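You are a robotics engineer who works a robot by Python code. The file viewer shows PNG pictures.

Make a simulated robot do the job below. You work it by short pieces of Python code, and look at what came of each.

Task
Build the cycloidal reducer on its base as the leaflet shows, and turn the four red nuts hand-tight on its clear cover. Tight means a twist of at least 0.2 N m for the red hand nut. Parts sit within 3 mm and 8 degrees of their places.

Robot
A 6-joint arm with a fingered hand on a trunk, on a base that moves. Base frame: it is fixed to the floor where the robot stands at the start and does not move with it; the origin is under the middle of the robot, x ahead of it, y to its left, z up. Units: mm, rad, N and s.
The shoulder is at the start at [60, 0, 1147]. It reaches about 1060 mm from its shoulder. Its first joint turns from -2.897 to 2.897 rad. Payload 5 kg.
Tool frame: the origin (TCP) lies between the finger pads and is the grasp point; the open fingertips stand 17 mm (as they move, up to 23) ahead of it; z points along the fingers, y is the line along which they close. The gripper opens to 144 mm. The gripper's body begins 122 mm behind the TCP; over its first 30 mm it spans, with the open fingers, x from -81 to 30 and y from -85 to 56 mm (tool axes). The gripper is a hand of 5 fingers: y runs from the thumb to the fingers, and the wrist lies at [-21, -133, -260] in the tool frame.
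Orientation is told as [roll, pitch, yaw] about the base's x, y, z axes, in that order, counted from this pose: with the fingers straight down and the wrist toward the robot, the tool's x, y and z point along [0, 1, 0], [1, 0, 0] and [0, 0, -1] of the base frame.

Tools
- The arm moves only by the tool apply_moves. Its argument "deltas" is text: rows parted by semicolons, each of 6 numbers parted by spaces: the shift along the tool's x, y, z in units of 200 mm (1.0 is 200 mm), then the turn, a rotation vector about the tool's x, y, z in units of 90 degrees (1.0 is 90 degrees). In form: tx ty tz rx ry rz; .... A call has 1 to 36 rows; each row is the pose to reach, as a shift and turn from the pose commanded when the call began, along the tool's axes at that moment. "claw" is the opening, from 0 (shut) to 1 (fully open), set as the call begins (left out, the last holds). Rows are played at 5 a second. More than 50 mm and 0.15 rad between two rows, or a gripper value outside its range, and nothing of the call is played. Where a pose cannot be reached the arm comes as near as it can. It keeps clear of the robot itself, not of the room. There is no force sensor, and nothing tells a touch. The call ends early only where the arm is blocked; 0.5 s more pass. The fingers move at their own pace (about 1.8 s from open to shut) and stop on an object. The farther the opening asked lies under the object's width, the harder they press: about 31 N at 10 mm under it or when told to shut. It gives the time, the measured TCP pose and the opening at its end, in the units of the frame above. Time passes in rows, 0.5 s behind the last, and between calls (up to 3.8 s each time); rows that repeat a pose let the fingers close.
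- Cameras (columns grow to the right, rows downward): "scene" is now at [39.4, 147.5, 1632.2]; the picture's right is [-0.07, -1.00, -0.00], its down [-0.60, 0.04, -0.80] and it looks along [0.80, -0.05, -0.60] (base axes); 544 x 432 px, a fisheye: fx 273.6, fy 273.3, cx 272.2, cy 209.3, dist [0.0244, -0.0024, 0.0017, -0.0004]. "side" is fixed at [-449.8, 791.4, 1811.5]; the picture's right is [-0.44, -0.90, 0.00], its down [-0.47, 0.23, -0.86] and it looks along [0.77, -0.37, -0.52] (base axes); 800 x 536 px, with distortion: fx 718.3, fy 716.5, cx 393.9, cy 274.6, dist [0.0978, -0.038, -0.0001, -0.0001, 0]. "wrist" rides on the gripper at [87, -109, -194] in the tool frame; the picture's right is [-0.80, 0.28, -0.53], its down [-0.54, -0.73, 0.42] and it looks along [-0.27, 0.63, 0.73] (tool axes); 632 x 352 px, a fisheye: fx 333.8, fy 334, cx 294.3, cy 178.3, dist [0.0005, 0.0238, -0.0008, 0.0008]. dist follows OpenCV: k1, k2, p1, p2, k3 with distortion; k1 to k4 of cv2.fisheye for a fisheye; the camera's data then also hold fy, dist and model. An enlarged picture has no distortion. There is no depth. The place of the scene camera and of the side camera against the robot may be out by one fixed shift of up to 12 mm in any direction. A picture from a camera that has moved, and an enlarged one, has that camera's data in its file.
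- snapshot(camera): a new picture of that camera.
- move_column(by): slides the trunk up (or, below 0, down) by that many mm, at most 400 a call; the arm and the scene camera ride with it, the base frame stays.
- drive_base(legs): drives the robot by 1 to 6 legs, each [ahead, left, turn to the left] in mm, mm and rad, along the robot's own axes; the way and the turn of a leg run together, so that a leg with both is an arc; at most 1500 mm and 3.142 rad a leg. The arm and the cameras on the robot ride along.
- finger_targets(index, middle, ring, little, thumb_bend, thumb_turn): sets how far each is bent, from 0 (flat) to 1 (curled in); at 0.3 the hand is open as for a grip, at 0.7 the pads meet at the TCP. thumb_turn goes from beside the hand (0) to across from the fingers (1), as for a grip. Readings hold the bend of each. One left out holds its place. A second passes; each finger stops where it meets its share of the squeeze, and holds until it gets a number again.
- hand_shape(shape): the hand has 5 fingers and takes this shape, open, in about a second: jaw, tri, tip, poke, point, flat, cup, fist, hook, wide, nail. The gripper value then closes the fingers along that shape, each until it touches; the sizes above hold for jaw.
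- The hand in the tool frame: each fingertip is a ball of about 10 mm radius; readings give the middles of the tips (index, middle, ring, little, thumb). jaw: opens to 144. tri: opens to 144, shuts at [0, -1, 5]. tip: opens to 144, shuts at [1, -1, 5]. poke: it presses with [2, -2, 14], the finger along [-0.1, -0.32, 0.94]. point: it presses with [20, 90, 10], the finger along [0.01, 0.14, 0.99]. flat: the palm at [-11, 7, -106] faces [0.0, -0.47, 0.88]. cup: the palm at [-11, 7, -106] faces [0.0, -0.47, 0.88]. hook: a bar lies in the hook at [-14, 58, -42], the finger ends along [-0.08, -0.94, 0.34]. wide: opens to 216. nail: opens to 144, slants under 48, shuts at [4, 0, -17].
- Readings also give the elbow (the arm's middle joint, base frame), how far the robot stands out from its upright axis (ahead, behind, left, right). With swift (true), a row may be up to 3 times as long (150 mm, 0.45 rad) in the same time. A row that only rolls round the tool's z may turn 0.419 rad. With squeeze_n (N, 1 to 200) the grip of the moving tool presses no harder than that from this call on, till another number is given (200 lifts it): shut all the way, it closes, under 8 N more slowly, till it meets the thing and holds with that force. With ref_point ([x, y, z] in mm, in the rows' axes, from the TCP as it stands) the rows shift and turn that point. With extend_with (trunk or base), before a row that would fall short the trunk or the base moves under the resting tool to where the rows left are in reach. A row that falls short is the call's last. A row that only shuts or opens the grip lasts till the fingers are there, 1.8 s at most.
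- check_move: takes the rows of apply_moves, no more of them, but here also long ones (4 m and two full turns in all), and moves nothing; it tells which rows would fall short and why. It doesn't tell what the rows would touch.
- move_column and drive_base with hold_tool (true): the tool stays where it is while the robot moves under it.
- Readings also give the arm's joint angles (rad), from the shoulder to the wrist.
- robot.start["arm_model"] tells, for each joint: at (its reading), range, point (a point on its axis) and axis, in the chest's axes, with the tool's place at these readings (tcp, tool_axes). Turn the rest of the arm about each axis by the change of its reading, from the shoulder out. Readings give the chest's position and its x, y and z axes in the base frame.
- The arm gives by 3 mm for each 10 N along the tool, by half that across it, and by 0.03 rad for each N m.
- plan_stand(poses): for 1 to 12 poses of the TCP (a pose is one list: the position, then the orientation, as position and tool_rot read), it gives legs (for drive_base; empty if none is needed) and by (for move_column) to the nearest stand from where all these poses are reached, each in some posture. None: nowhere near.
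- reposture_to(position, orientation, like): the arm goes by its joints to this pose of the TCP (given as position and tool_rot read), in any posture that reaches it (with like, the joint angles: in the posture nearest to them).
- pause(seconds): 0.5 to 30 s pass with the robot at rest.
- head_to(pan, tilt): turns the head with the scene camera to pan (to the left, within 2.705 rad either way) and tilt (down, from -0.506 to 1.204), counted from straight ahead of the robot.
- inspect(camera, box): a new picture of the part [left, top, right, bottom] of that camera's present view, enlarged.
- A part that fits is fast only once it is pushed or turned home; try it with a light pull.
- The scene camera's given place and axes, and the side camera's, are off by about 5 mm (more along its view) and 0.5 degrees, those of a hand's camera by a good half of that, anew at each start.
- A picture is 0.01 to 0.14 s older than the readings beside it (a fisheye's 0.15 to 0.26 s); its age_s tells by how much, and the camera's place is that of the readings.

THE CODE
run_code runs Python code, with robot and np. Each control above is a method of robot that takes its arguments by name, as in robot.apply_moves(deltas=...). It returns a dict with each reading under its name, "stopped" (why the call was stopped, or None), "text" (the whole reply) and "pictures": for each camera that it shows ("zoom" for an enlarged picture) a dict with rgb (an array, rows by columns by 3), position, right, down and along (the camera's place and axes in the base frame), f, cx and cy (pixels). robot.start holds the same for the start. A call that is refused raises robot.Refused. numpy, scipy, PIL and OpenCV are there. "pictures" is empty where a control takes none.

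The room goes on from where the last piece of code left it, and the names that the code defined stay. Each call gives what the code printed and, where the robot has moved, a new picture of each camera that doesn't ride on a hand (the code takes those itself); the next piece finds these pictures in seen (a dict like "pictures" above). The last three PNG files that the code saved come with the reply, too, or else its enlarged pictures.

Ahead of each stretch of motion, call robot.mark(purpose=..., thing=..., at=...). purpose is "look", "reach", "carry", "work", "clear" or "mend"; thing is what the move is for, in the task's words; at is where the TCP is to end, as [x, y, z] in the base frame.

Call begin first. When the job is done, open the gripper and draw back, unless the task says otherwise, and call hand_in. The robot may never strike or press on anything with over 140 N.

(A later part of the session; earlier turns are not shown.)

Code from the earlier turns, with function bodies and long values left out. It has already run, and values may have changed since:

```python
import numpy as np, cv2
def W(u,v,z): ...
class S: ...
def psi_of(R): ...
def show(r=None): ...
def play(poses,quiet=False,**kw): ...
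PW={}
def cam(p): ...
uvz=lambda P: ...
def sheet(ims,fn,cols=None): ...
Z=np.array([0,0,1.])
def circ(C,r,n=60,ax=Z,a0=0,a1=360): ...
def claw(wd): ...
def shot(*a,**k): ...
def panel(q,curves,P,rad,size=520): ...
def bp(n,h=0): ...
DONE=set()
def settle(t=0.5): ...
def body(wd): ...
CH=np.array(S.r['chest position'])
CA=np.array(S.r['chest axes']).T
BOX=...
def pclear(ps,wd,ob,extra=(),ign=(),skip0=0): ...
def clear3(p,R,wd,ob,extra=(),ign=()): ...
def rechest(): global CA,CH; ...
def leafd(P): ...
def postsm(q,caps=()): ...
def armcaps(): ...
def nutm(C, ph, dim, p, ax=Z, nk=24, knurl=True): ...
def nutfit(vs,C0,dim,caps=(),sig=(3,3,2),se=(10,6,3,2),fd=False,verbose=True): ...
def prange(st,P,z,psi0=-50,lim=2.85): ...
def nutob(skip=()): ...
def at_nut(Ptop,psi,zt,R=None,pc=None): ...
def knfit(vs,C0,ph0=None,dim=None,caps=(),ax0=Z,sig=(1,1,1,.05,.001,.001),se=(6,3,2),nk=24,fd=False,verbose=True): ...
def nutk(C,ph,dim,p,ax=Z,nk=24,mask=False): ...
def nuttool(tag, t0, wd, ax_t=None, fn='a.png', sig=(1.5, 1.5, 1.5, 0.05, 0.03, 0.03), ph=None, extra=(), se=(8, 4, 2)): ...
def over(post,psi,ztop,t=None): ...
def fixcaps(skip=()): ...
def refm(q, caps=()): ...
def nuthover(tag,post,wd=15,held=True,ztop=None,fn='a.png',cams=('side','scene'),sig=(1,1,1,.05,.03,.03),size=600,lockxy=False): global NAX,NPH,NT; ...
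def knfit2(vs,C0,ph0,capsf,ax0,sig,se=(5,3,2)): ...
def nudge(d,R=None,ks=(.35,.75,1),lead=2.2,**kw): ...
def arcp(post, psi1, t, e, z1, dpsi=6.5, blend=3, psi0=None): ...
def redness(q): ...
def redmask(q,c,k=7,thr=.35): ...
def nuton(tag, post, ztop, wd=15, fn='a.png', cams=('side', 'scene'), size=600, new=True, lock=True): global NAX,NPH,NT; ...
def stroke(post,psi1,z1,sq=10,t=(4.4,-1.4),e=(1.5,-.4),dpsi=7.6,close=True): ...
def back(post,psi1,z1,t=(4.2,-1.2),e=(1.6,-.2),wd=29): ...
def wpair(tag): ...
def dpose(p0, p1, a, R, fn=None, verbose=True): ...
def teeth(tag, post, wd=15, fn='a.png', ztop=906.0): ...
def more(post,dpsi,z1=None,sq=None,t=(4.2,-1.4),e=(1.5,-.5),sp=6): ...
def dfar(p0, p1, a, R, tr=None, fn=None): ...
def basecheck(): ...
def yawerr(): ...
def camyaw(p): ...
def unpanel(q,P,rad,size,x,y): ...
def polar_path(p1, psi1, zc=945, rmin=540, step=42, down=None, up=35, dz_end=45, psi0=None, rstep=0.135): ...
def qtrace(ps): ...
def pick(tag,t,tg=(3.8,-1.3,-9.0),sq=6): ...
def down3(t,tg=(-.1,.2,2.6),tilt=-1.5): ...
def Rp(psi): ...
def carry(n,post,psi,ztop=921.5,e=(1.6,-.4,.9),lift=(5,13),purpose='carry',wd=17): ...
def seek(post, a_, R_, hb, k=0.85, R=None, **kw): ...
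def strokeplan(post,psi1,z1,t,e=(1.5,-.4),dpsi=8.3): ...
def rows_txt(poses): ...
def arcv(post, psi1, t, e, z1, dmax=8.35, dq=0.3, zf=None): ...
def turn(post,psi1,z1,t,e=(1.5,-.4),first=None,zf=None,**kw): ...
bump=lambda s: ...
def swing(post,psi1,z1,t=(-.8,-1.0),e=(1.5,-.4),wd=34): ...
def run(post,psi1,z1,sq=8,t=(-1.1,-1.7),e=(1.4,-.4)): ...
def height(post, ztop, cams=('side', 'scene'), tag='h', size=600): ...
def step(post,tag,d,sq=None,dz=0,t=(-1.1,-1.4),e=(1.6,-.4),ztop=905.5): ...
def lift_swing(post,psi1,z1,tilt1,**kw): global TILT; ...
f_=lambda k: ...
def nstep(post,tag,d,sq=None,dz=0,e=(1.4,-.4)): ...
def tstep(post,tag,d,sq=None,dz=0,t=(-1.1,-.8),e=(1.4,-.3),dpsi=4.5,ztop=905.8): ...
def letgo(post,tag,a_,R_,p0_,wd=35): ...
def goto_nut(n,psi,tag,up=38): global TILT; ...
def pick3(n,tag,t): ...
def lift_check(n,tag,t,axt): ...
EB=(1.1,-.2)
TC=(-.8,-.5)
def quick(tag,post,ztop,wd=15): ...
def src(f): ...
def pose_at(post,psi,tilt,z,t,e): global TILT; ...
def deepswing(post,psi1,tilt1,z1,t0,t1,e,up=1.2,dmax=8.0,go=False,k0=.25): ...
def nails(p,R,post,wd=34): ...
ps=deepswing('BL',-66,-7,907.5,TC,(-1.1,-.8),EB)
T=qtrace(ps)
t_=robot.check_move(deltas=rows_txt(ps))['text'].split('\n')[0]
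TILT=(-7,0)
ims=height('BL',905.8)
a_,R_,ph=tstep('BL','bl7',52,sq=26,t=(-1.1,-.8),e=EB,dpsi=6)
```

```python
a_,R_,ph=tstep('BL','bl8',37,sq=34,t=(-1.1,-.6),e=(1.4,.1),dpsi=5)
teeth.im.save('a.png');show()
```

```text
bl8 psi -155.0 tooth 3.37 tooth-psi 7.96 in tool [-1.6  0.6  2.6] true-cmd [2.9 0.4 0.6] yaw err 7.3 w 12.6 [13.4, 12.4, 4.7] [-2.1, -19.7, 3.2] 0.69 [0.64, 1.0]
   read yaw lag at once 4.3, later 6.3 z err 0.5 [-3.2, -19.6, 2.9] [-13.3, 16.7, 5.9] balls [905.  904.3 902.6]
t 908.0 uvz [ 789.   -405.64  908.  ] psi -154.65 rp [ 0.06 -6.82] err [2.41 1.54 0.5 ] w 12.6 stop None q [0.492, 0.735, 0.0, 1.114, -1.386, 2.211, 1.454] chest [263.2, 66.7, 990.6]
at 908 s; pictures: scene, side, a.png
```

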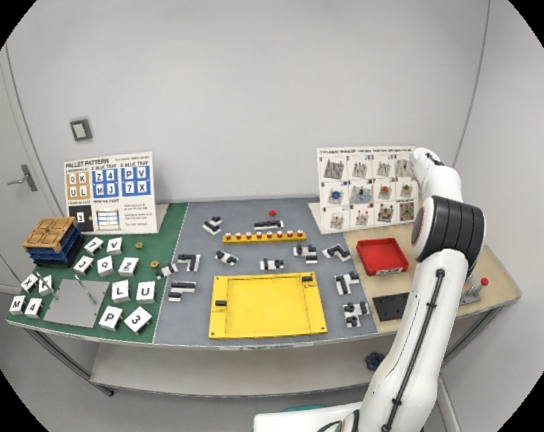

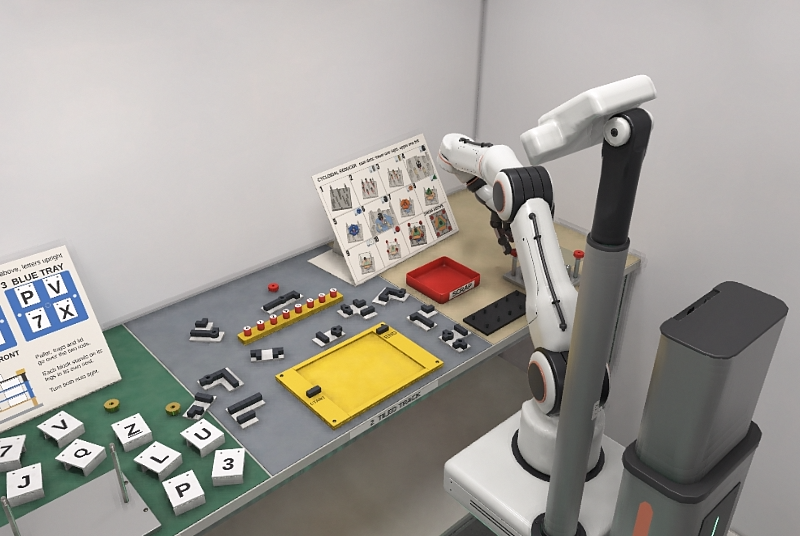

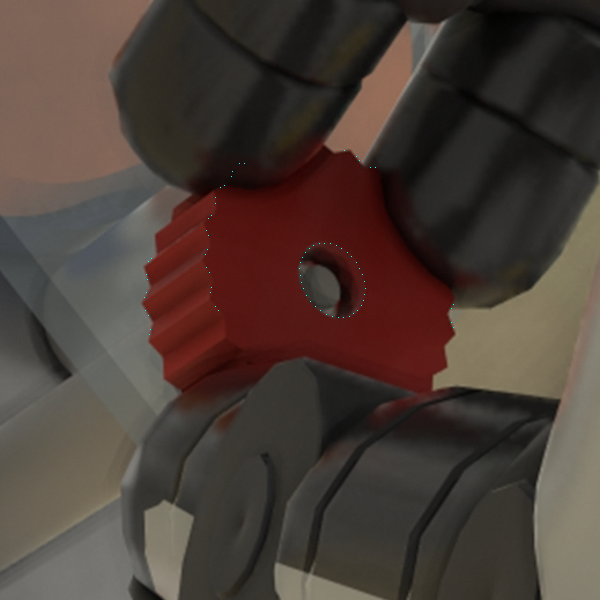

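```python
a_,R_,ph=tstep('BL','bl9',8,sq=40,t=(-1.3,-.2),e=(1.8,.1),dpsi=3)
teeth.im.save('a.png');show()
```

```text
bl9 psi -163.0 tooth 8.09 tooth-psi 5.25 in tool [-1.7  0.3  2.3] true-cmd [2.7 0.1 0.4] yaw err 14.6 w 12.9 [11.3, 12.8, 4.3] [0.0, -20.5, 2.9] 0.69 [0.64, 1.0]
   read yaw lag at once 13.7, later 11.7 z err 0.4 [0.0, -20.5, 2.9] [-13.3, 16.7, 5.9] balls [905.1 904.  902.5]
t 909.6 uvz [ 788.71 -405.97  907.9 ] psi -162.32 rp [-0.06 -6.76] err [2.33 1.23 0.4 ] w 12.9 stop None q [0.511, 0.805, 0.0, 0.997, -1.456, 2.389, 1.403] chest [263.3, 66.6, 990.6]
at 910 s; pictures: scene, side, a.png
```

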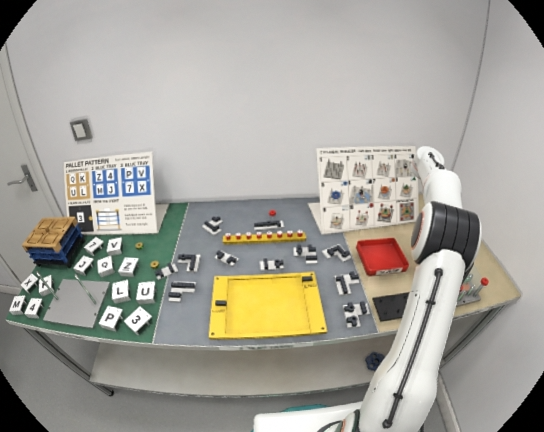

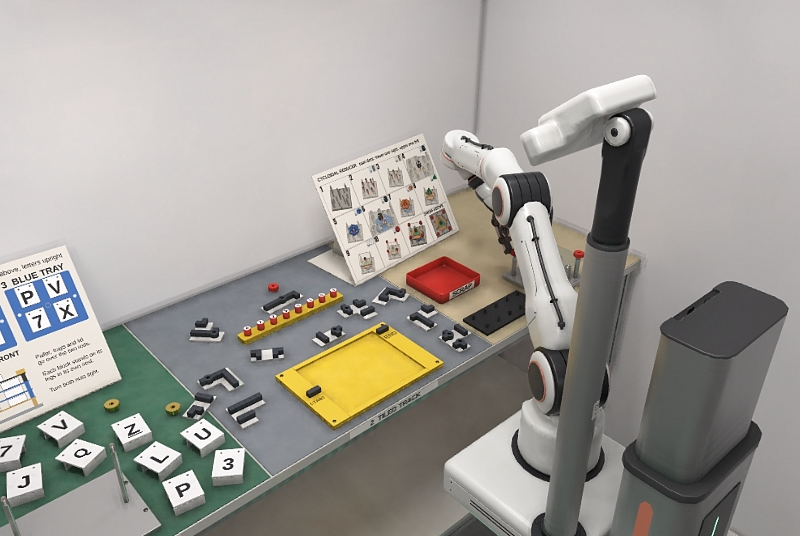

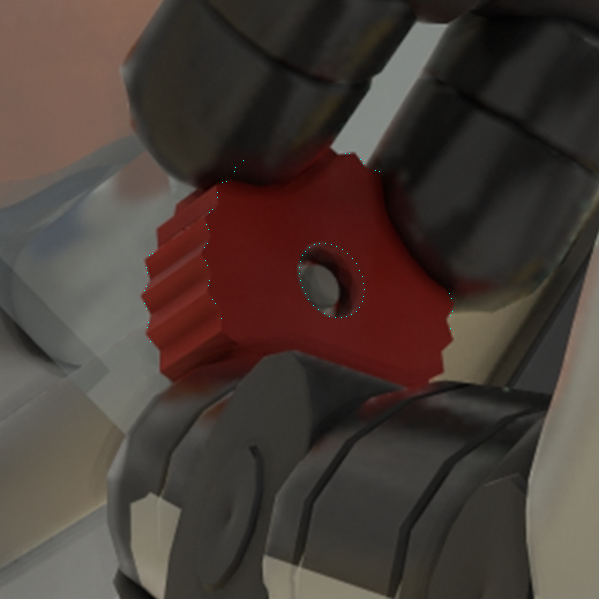

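```python
a_,R_,ph=tstep('BL','bl10',8,t=(-1.4,-.2),e=(1.8,.1),dpsi=3)
i0=teeth.im;p0_=wpair('wp0');show()
i0.save('a.png')
```

```text
bl10 psi -171.0 tooth 1.82 tooth-psi 7.24 in tool [-1.8  0.3  2.4] true-cmd [ 2.9 -0.1  0.5] yaw err 10.1 w 12.8 [11.3, 12.8, 4.3] [-1.4, -20.2, 3.6] 0.69 [0.64, 1.0]
   read yaw lag at once 8.4, later 8.4 z err 0.3 [-1.4, -20.2, 3.6] [-11.8, 16.3, 5.8] balls [905.3 904.2 902. ]
t 911.3 uvz [ 787.98 -407.12  907.8 ] psi -170.52 rp [ 0.   -6.65] err [2.06 0.08 0.3 ] w 12.8 stop None q [0.532, 0.878, 0.0, 0.871, -1.569, 2.604, 1.319] chest [263.4, 66.6, 990.6]
at 911 s; pictures: scene, side, a.png
```

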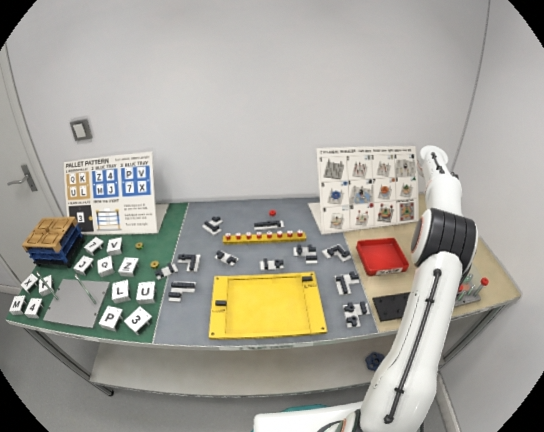

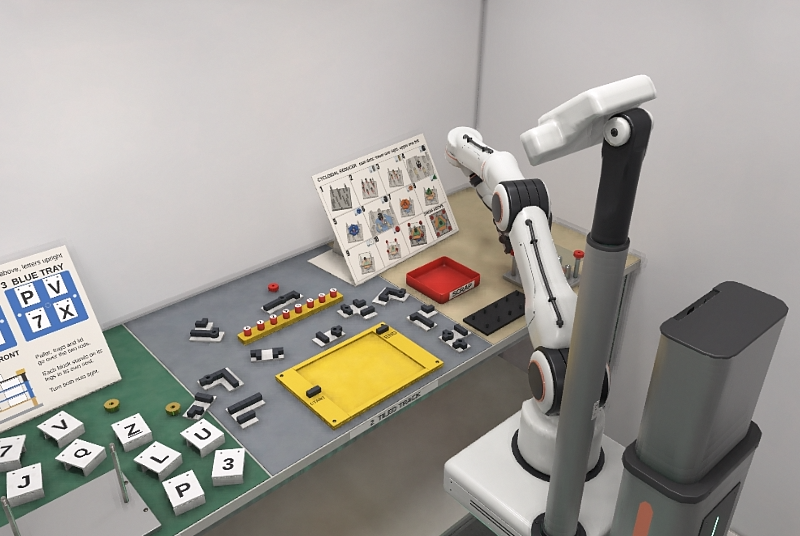

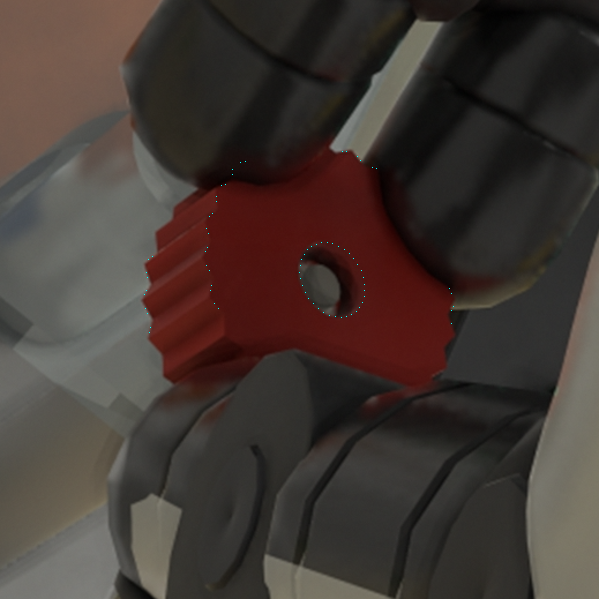

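```python
letgo('BL','bl11',a_,R_,p0_);show()
sheet([teeth.im]+height('BL',905.8,cams=('side',)),'a.png')
```

```text
t 912.8 uvz [ 785.29 -407.11  908.  ] psi -170.97 rp [ 0.   -6.93] err [-0.54 -0.62  0.5 ] w 36.9 stop None q [0.532, 0.883, 0.0, 0.862, -1.585, 2.627, 1.309] chest [263.0, 66.7, 990.6]
[11.4, 28.2, 4.7] [0.2, -28.8, 4.4]
read yaw lag before/after 8.4 0.4 camera 9.8 -1.0
n 174 med res 0.40 shift uvz [-0.96  0.64  0.26] turn uvz mrad [ -1.5    2.52 -10.9 ] sd [0.07 0.04 0.11 0.38 0.12 0.1 ]
twist by the flow 0.36 N m, of which side force -0.01
bl11 psi -171.0 tooth 2.88 tooth-psi 8.93 in tool [-1.3 -0.2  3. ] true-cmd [1.7 0.4 0.7] yaw err -1.0 w 36.9 [11.4, 28.2, 4.7] [0.2, -28.8, 4.4] 0.6 [0.6, 1.0]
t 912.8 uvz [ 785.29 -407.11  908.  ] psi -170.97 rp [ 0.   -6.93] err [-0.54 -0.62  0.5 ] w 36.9 stop None q [0.532, 0.883, 0.0, 0.862, -1.585, 2.627, 1.309] chest [263.0, 66.7, 990.6]
BL side top z 905.70 side off 0.48 tooth 3.0
at 913 s; pictures: scene, side, a.png
```

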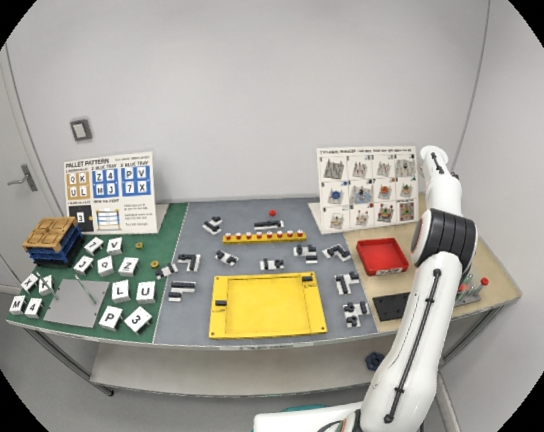

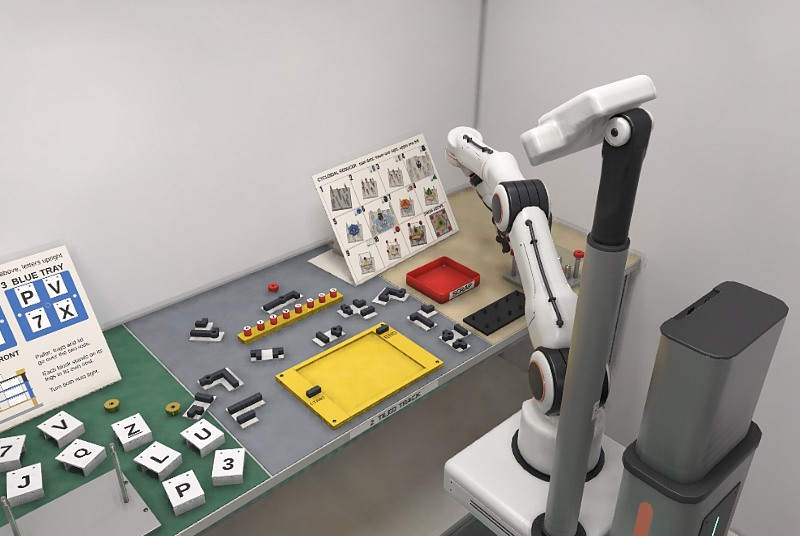

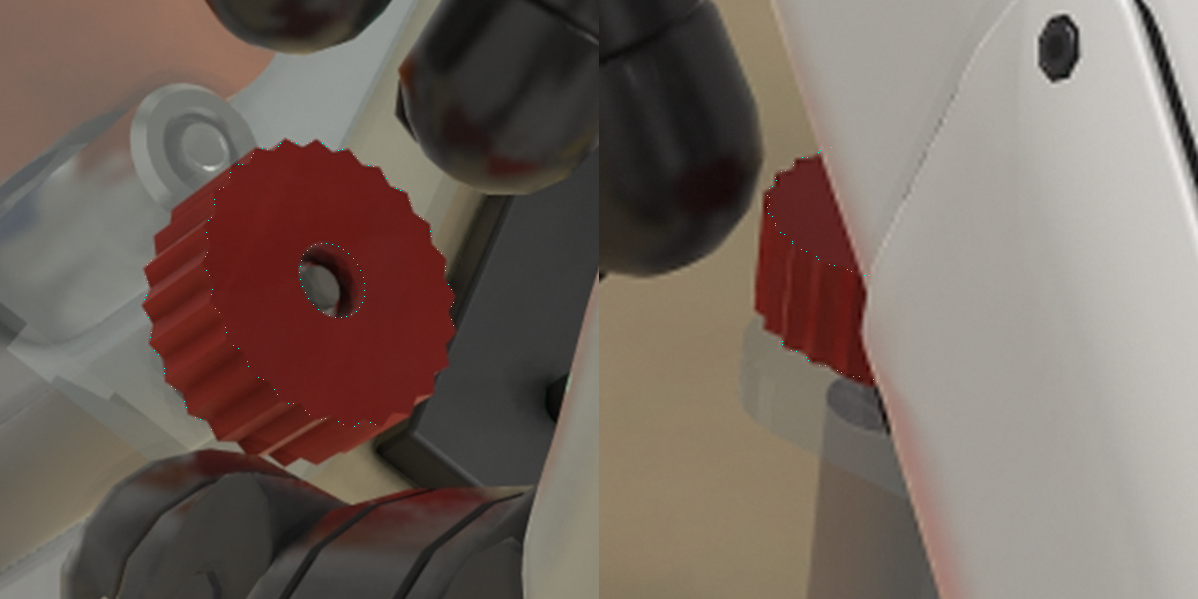

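```python
ps=arcp('BL',-120,(-1.1,-.6),(1.5,.2),907.3,dpsi=8)
robot.mark(purpose='work',thing='red nut',at=[float(x) for x in ps[-1][0]])
play(ps,claw=claw(33));S.psi=-120
a_,R_,ph=tstep('BL','bl12',30,sq=40,t=(-1.4,-.2),e=(1.8,.3),dpsi=4.5)
p0_=wpair('wp0');show();teeth.im.save('a.png')
```

```text
t 915.5 uvz [ 786.69 -407.29  907.8 ] psi -119.92 rp [-0.06 -7.1 ] err [ 0.03 -0.9   0.5 ] w 34.0 stop None q [0.456, 0.452, 0.0, 1.564, -1.26, 1.553, 1.482] chest [262.7, 66.8, 990.6]
bl12 psi -150.0 tooth 2.47 tooth-psi 2.37 in tool [-0.8 -0.7  1.3] true-cmd [ 1.3  0.6 -0.4] yaw err 1.9 w 14.0 [12.6, 12.8, 4.5] [-1.1, -21.1, 3.8] 0.69 [0.64, 1.0]
   read yaw lag at once 4.0, later 3.8 z err 0.3 [-3.8, -21.2, 2.5] [-11.9, 14.8, 4.5] balls [903.9 904.1 900.6]
t 918.7 uvz [ 786.3  -407.18  907.6 ] psi -149.78 rp [-0.06 -6.7 ] err [-0.05 -0.46  0.3 ] w 14.0 stop None q [0.485, 0.693, 0.0, 1.185, -1.351, 2.108, 1.473] chest [262.8, 67.1, 990.6]
at 919 s; pictures: scene, side, a.png
```

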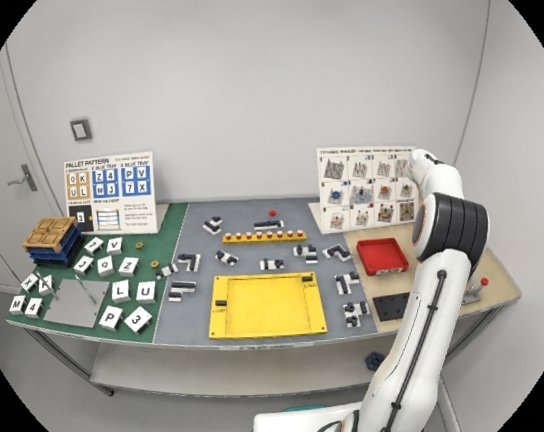

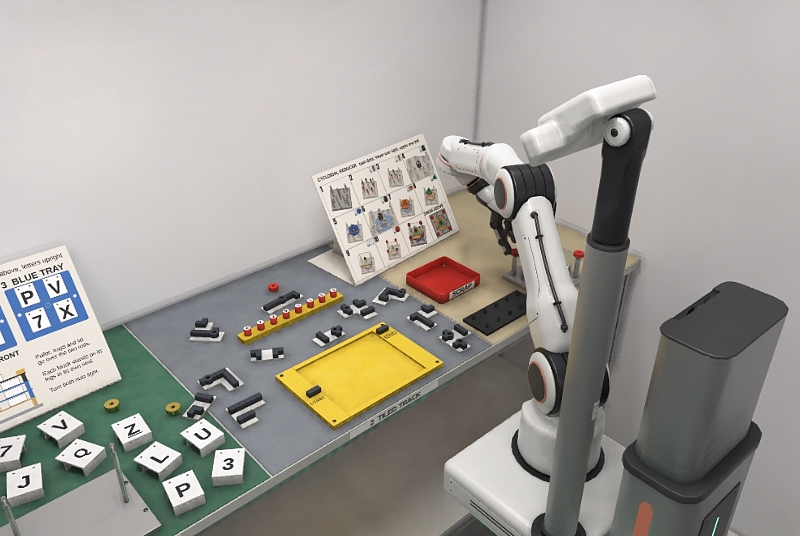

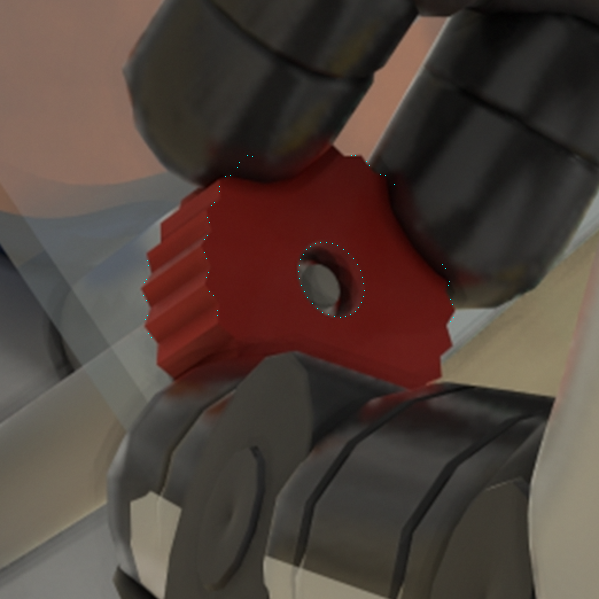

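```python
a_,R_,ph=tstep('BL','bl13',7,t=(-1.4,-.2),e=(1.8,.3),dpsi=3)
p0_=wpair('wp0');show();teeth.im.save('a.png')
```

```text
bl13 psi -157.0 tooth 2.32 tooth-psi 8.92 in tool [-1.7  0.5  1.7] true-cmd [2.8 0.5 0. ] yaw err 6.7 w 14.6 [12.7, 12.5, 4.9] [-1.0, -20.8, 3.3] 0.7 [0.63, 1.0]
   read yaw lag at once 5.9, later 6.9 z err 0.7 [-1.0, -20.8, 3.3] [-14.7, 13.5, 5.3] balls [903.9 903.7 901.6]
t 920.4 uvz [ 787.91 -407.    908.  ] psi -156.59 rp [-0.11 -6.65] err [1.59 0.24 0.7 ] w 14.6 stop None q [0.497, 0.756, 0.0, 1.08, -1.4, 2.257, 1.44] chest [263.2, 66.9, 990.6]
at 920 s; pictures: scene, side, a.png
```

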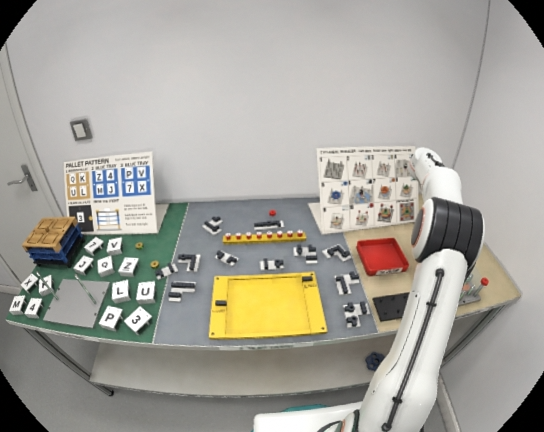

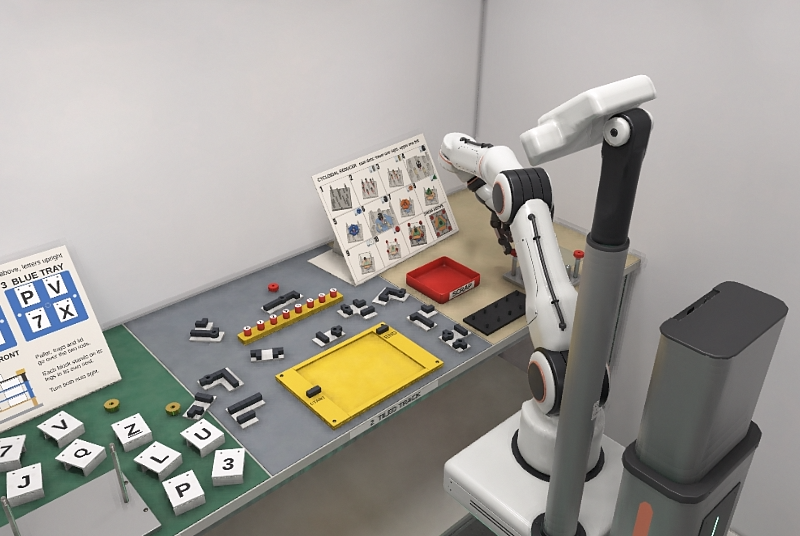

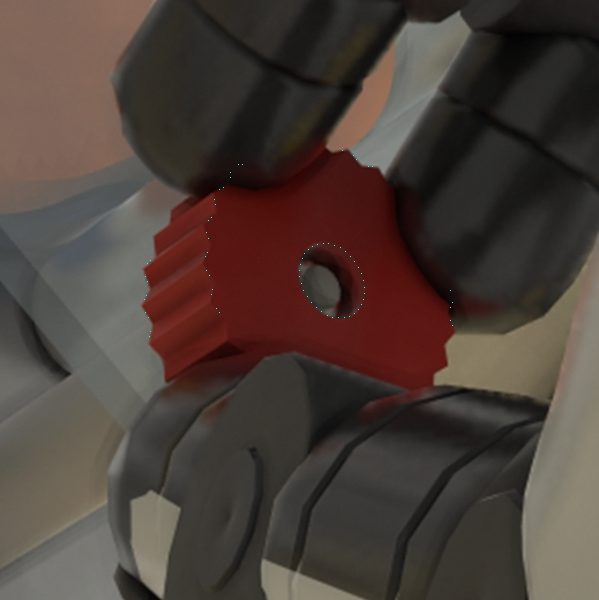

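```python
a_,R_,ph=tstep('BL','bl14',11,sq=46,t=(-1.4,-.2),e=(1.8,.3),dpsi=3)
p0_=wpair('wp0');show();teeth.im.save('a.png')
```

```text
bl14 psi -168.0 tooth 1.75 tooth-psi 4.21 in tool [-2.6  0.4  1.8] true-cmd [ 2.8 -0.6  0. ] yaw err 9.3 w 14.6 [12.3, 12.2, 4.7] [-3.4, -19.7, 2.6] 0.7 [0.63, 1.0]
   read yaw lag at once 8.0, later 8.0 z err -0.3 [-3.4, -19.7, 2.6] [-14.5, 15.1, 4.9] balls [904.1 904.3 902.5]
t 922.6 uvz [ 787.86 -407.92  907.  ] psi -167.54 rp [-0.06 -6.7 ] err [ 2.04 -0.55 -0.3 ] w 14.6 stop None q [0.525, 0.853, 0.0, 0.916, -1.518, 2.517, 1.36] chest [263.4, 66.7, 990.6]
at 923 s; pictures: scene, side, a.png
```

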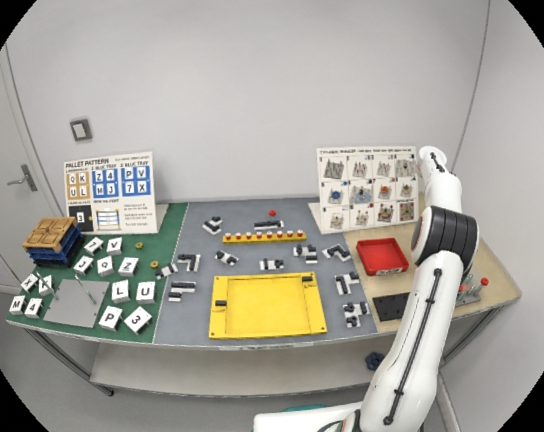

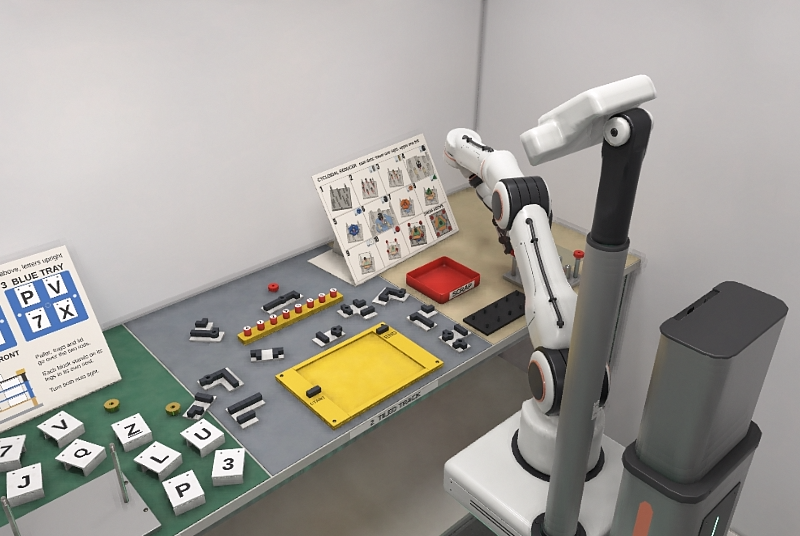

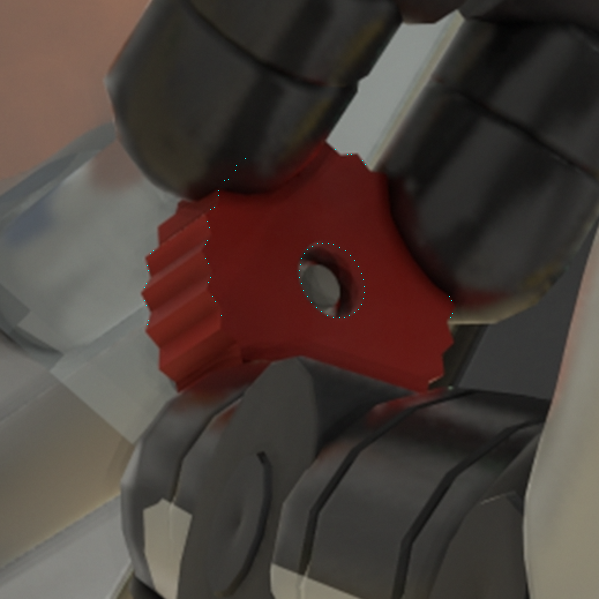

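```python
letgo('BL','bl15',a_,R_,p0_);show()
sheet([teeth.im]+height('BL',905.8,cams=('side',)),'a.png');basecheck()
```

```text
t 924.1 uvz [ 785.62 -408.55  906.9 ] psi -168.05 rp [-0.06 -6.88] err [ 0.04 -1.75 -0.4 ] w 36.0 stop None q [0.527, 0.857, 0.0, 0.911, -1.529, 2.532, 1.354] chest [263.0, 66.7, 990.6]
[13.0, 28.3, 4.6] [0.2, -29.4, 4.2]
read yaw lag before/after 8.0 -1.0 camera 9.3 -2.8
n 240 med res 0.36 shift uvz [-2.05 -0.23 -0.12] turn uvz mrad [-1.79  3.34 -9.96] sd [0.04 0.03 0.07 0.32 0.12 0.09]
twist by the flow 0.33 N m, of which side force -0.03
bl15 psi -168.0 tooth 2.59 tooth-psi 5.72 in tool [-2.5 -1.2  1.7] true-cmd [ 1.1 -0.8 -0.2] yaw err -2.3 w 36.0 [13.0, 28.3, 4.6] [0.2, -29.4, 4.2] 0.6 [0.6, 1.0]
t 924.1 uvz [ 785.62 -408.55  906.9 ] psi -168.05 rp [-0.06 -6.88] err [ 0.04 -1.75 -0.4 ] w 36.0 stop None q [0.527, 0.857, 0.0, 0.911, -1.529, 2.532, 1.354] chest [263.0, 66.7, 990.6]
BL side top z 905.70 side off 0.55 tooth 2.7
base moved [-0.09 -0.04] deg -0.03
at 924 s; pictures: scene, side, a.png
```

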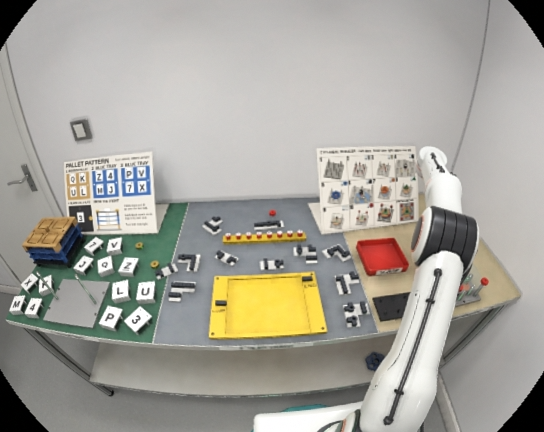

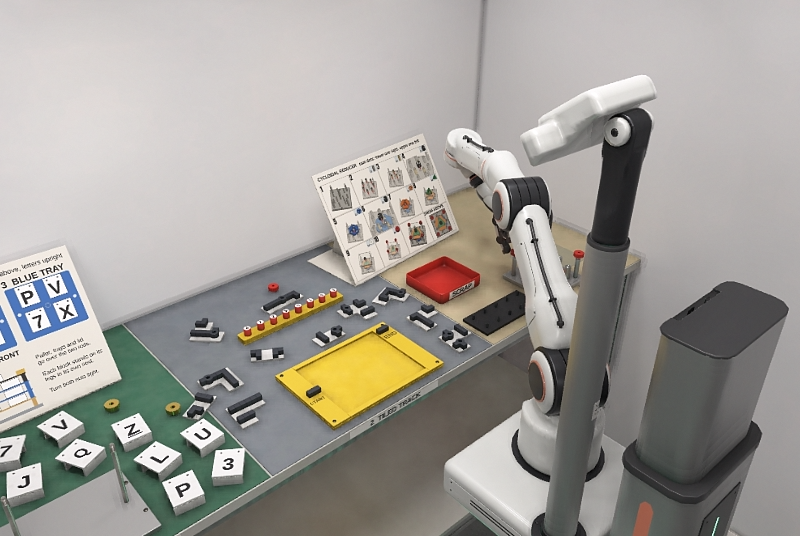

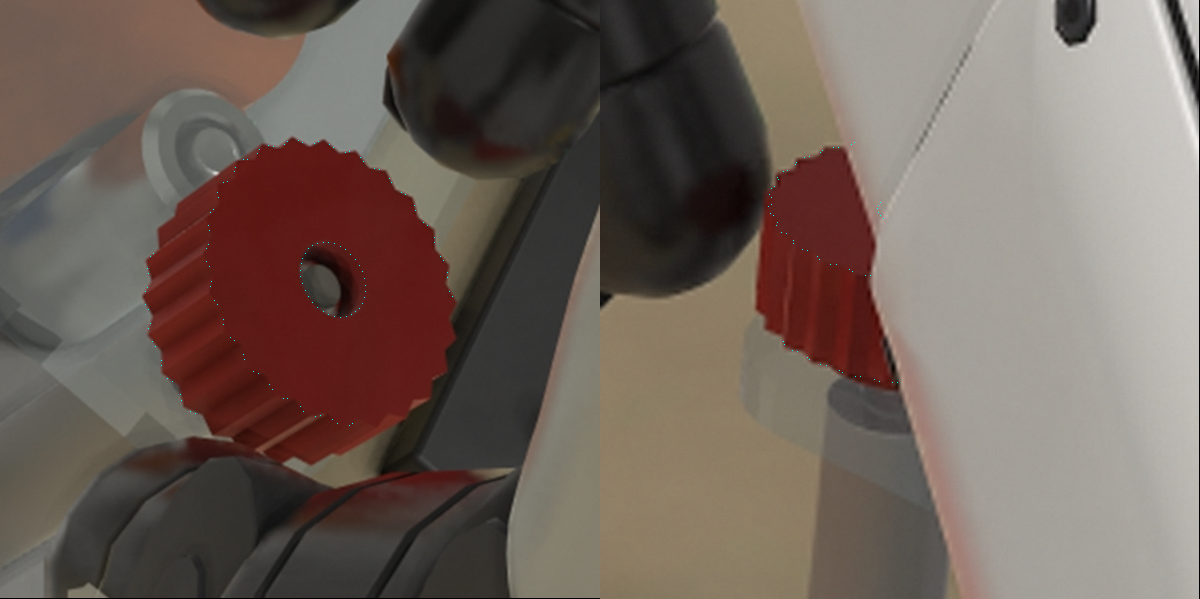

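```python
DONE.add('BLnut')
qs=[cam(shot(c[:2]+'n1',c,PW['N1'],60 if c=='scene' else 80)) for c in('side','scene')]
sheet([panel(q,[circ(PW['N1'],13,48)],PW['N1'],60,800) for q in qs],'a.png')
rechest()
for nm,P,z in (('N1',PW['N1'],838),('BR',bp('BR'),911)):
    o=prange((CH,CA),P,z);print(nm)
    for k,q in o.items(): print('  ',k,q.round(2))
print(BOX)
```

```text
N1
   -50 [-0.25  1.08  0.    0.64 -1.03  1.4   0.91]
   -40 [-0.23  0.98  0.    0.82 -0.93  1.18  0.86]
   -30 [-0.2   0.92  0.    0.94 -0.83  1.    0.75]
   -20 [-0.18  0.87  0.    1.01 -0.7   0.85  0.58]
   -10 [-0.14  0.85  0.    1.05 -0.52  0.75  0.33]
   0 [-0.11  0.85  0.    1.06 -0.3   0.69  0.02]
   10 [-0.07  0.86  0.    1.04 -0.08  0.7  -0.34]
   20 [-0.04  0.89  0.    0.99  0.09  0.77 -0.68]
   30 [-0.02  0.94  0.    0.9   0.2   0.89 -0.97]
   40 [ 0.01  1.02  0.    0.76  0.23  1.06 -1.21]
   50 [ 0.03  1.14  0.    0.53  0.2   1.29 -1.42]
BR
   -160 [ 0.67  0.99  0.    0.63 -1.44  2.35  1.18]
   -150 [ 0.66  0.87  0.    0.84 -1.3   2.08  1.27]
   -140 [ 0.65  0.77  0.    1.01 -1.22  1.86  1.29]
   -130 [ 0.65  0.68  0.    1.15 -1.16  1.66  1.27]
   -120 [ 0.66  0.61  0.    1.27 -1.11  1.48  1.23]
   -110 [ 0.68  0.54  0.    1.38 -1.06  1.3   1.17]
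   -100 [ 0.7   0.49  0.    1.46 -1.    1.13  1.09]
   -90 [ 0.72  0.44  0.    1.53 -0.92  0.97  0.97]
   -80 [ 0.76  0.4   0.    1.59 -0.81  0.82  0.8 ]
   -70 [ 0.8   0.38  0.    1.62 -0.64  0.69  0.57]
   -60 [ 0.84  0.37  0.    1.63 -0.41  0.6   0.25]
   -50 [ 0.88  0.37  0.    1.63 -0.14  0.57 -0.15]
   -40 [ 0.92  0.39  0.    1.61  0.11  0.61 -0.56]
   -30 [ 0.96  0.42  0.    1.56  0.27  0.71 -0.91]
   -20 [ 0.99  0.46  0.    1.5   0.36  0.84 -1.2 ]
   -10 [ 1.02  0.51  0.    1.42  0.38  0.99 -1.44]
   0 [ 1.03  0.57  0.    1.33  0.35  1.15 -1.65]
   10 [ 1.04  0.64  0.    1.22  0.3   1.33 -1.84]
   20 [ 1.05  0.72  0.    1.09  0.23  1.51 -2.02]
   30 [ 1.05  0.82  0.    0.94  0.13  1.71 -2.2 ]
   40 [ 1.04  0.92  0.    0.75  0.01  1.93 -2.38]
   50 [ 1.03  1.08  0.    0.48 -0.16  2.22 -2.61]
{'tray': (823.3, 962, -321, -172, 850.5), 'rack': (659, 738, -361.5, -166.5, 828.6), 'baseplate': (656.5, 807.5, -537, -386, 833), 'blk1': (686, 722, -132, -120, 838.5), 'blk2': (652, 722, -99, -72, 838.5), 'plate1': (684, 722, -144, -72, 826.5), 'blk3': (760, 830, -95, -72, 838.5), 'plate2': (795, 830, -143, -72, 838.5), 'bench': (622, 1245, -735, 1500, 820.5), 'cover': (np.float64(662.4775612104397), np.float64(801.4775612104397), np.float64(-530.8741896986311), np.float64(-391.8741896986311), 892.1), 'ytray': (640, 851, -60, 290, 827), 'start': (744, 758, 242, 278, 841), 't3a': (771, 786, 381, 419, 839), 't3b': (800, 822, 340, 420, 839), 't2a': (1056, 1082, 293, 320, 839), 't2b': (1068, 1108, 315, 352, 839), 't2c': (922, 940, 357, 419, 839), 't2d': (865, 938, 357, 371, 839), 't2e': (922, 952, 263, 291, 839), 't2f': (900, 928, 222, 256, 839), 'caps': (992, 1032, -20, 274, 853), 't1': (1076, 1094, 72, 168, 839), 'blocks': (620, 1000, 445, 900, 860), 'tiles': (880, 990, -150,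 230, 840), 'yr1': (837, 851, -60, 290, 832), 'yr2': (640, 851, 245, 290, 832), 'yr3': (640, 654, -60, 290, 832), 'yr4': (640, 851, -75, 28, 832)}
at 924 s; pictures: a.png
```

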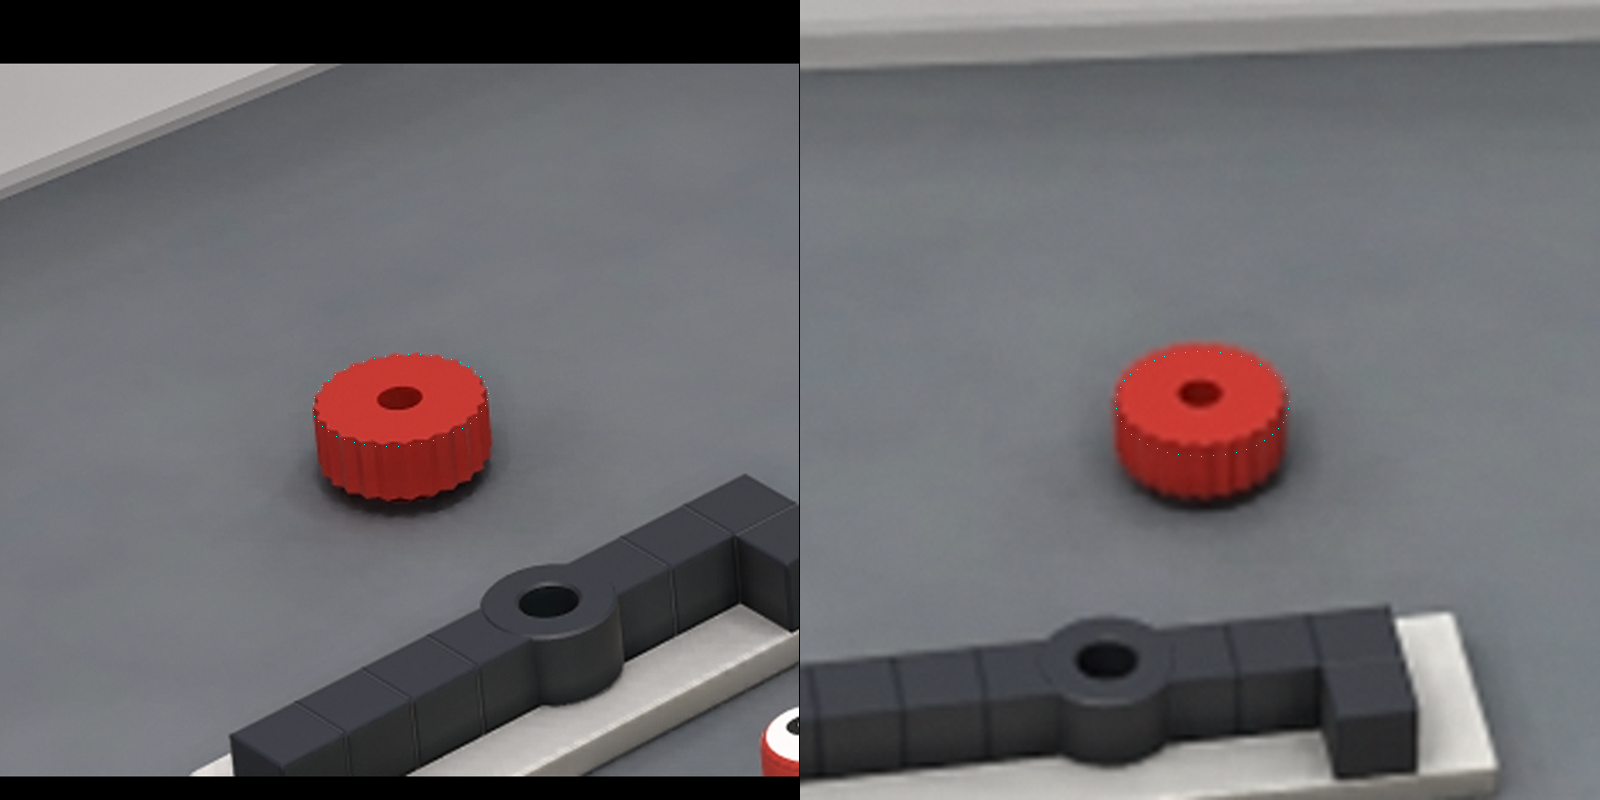

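```python
def dry(n,psi,up=38,zc=955,rmin=520):
    global TILT
    o=TILT;TILT=(-2.3,0)
    try:
        p1,R1=at_nut(PW[n],psi,22,R=Rp(psi),pc=(-.1,.3));p1=p1-W(1.,-.2,.3)
        ps=polar_path(p1,psi,zc=zc,up=up,dz_end=40,step=42,rmin=rmin)
    finally: TILT=o
    return ps,p1,R1
ps,p1,R1=dry('N1',35)
T=qtrace(ps)
for (p,R),q in zip(ps,T): print(uvz(p).round(0),round(psi_of(R)),q.round(2),clear3(p,R,35,nutob(['N1']),ign=['bench']))
print(robot.check_move(deltas=rows_txt(ps[:36]))['text'][:200]);print(clear3(p1-Z*18,R1,35,nutob(['N1']),ign=['bench']))
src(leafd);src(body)
```

```text
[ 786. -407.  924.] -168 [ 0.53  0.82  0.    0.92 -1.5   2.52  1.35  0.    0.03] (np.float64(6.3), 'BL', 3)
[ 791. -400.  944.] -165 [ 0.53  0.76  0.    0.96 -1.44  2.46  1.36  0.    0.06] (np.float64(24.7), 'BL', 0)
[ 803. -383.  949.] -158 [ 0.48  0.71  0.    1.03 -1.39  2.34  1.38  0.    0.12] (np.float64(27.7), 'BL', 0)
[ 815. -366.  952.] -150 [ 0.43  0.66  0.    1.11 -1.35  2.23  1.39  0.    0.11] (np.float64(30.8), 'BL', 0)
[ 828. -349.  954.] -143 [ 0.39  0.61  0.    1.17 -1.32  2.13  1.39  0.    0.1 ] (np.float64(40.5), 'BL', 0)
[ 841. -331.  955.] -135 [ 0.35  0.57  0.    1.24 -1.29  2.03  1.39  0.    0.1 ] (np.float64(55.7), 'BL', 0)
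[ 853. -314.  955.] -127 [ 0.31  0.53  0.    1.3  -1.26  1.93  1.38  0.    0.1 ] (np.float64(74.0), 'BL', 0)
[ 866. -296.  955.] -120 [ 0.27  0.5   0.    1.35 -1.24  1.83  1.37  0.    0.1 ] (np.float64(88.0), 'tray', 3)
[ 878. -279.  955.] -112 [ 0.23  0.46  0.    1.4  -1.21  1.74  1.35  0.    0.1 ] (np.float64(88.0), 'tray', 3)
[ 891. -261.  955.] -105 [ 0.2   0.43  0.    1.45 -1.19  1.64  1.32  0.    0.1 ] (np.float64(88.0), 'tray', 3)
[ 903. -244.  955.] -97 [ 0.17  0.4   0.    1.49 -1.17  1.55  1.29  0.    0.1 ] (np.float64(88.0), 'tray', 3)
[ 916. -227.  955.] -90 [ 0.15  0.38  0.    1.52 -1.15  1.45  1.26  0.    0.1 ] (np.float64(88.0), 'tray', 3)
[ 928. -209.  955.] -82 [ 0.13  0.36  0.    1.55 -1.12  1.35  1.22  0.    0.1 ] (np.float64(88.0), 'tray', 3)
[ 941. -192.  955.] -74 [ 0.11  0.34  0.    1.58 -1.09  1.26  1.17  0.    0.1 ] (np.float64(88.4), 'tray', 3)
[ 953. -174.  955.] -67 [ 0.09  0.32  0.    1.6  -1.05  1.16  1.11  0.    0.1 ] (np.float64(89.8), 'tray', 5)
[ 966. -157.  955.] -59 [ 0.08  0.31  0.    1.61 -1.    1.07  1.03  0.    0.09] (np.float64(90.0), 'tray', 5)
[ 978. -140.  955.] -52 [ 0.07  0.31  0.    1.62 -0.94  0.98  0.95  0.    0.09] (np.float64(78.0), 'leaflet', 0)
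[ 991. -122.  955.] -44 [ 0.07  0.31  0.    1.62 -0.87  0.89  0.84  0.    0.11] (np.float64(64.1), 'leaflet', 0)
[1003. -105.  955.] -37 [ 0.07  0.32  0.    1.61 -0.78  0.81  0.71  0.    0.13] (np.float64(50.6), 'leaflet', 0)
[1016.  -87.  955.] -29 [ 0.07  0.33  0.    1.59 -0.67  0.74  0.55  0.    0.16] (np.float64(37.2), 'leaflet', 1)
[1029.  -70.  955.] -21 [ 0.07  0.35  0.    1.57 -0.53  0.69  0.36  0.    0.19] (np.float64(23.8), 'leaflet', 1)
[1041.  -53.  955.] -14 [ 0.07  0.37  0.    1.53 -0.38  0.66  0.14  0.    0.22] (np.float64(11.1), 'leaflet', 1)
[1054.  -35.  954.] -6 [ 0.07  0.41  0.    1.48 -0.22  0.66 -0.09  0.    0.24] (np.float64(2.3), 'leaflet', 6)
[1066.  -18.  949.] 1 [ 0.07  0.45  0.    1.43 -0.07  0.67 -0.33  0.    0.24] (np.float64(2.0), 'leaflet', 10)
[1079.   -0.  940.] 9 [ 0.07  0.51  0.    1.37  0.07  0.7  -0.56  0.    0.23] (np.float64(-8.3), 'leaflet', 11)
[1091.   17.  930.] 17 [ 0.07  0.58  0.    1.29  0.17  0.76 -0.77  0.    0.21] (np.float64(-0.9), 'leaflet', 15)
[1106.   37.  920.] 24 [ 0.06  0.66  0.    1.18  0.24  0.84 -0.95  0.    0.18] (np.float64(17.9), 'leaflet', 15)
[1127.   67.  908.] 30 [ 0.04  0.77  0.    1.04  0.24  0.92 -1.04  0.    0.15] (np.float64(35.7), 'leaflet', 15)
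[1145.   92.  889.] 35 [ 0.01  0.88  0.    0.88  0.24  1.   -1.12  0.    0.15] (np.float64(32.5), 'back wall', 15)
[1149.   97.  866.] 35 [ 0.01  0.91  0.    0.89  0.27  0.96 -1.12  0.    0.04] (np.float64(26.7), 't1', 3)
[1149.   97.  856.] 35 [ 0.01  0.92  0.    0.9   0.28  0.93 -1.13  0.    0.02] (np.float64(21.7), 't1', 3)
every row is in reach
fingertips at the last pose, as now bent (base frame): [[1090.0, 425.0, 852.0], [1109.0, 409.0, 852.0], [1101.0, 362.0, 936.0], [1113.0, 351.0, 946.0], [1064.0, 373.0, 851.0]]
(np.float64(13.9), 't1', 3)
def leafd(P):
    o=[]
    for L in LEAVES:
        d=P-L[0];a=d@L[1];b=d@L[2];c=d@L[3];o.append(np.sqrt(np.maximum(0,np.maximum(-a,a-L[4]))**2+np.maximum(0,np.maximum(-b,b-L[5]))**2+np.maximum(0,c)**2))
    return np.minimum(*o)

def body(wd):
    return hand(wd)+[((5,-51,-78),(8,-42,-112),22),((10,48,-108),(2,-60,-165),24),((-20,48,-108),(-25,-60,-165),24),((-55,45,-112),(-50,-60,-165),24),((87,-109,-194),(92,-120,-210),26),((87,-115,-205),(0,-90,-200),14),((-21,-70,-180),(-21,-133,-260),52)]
at 924 s; pictures: scene, side
```

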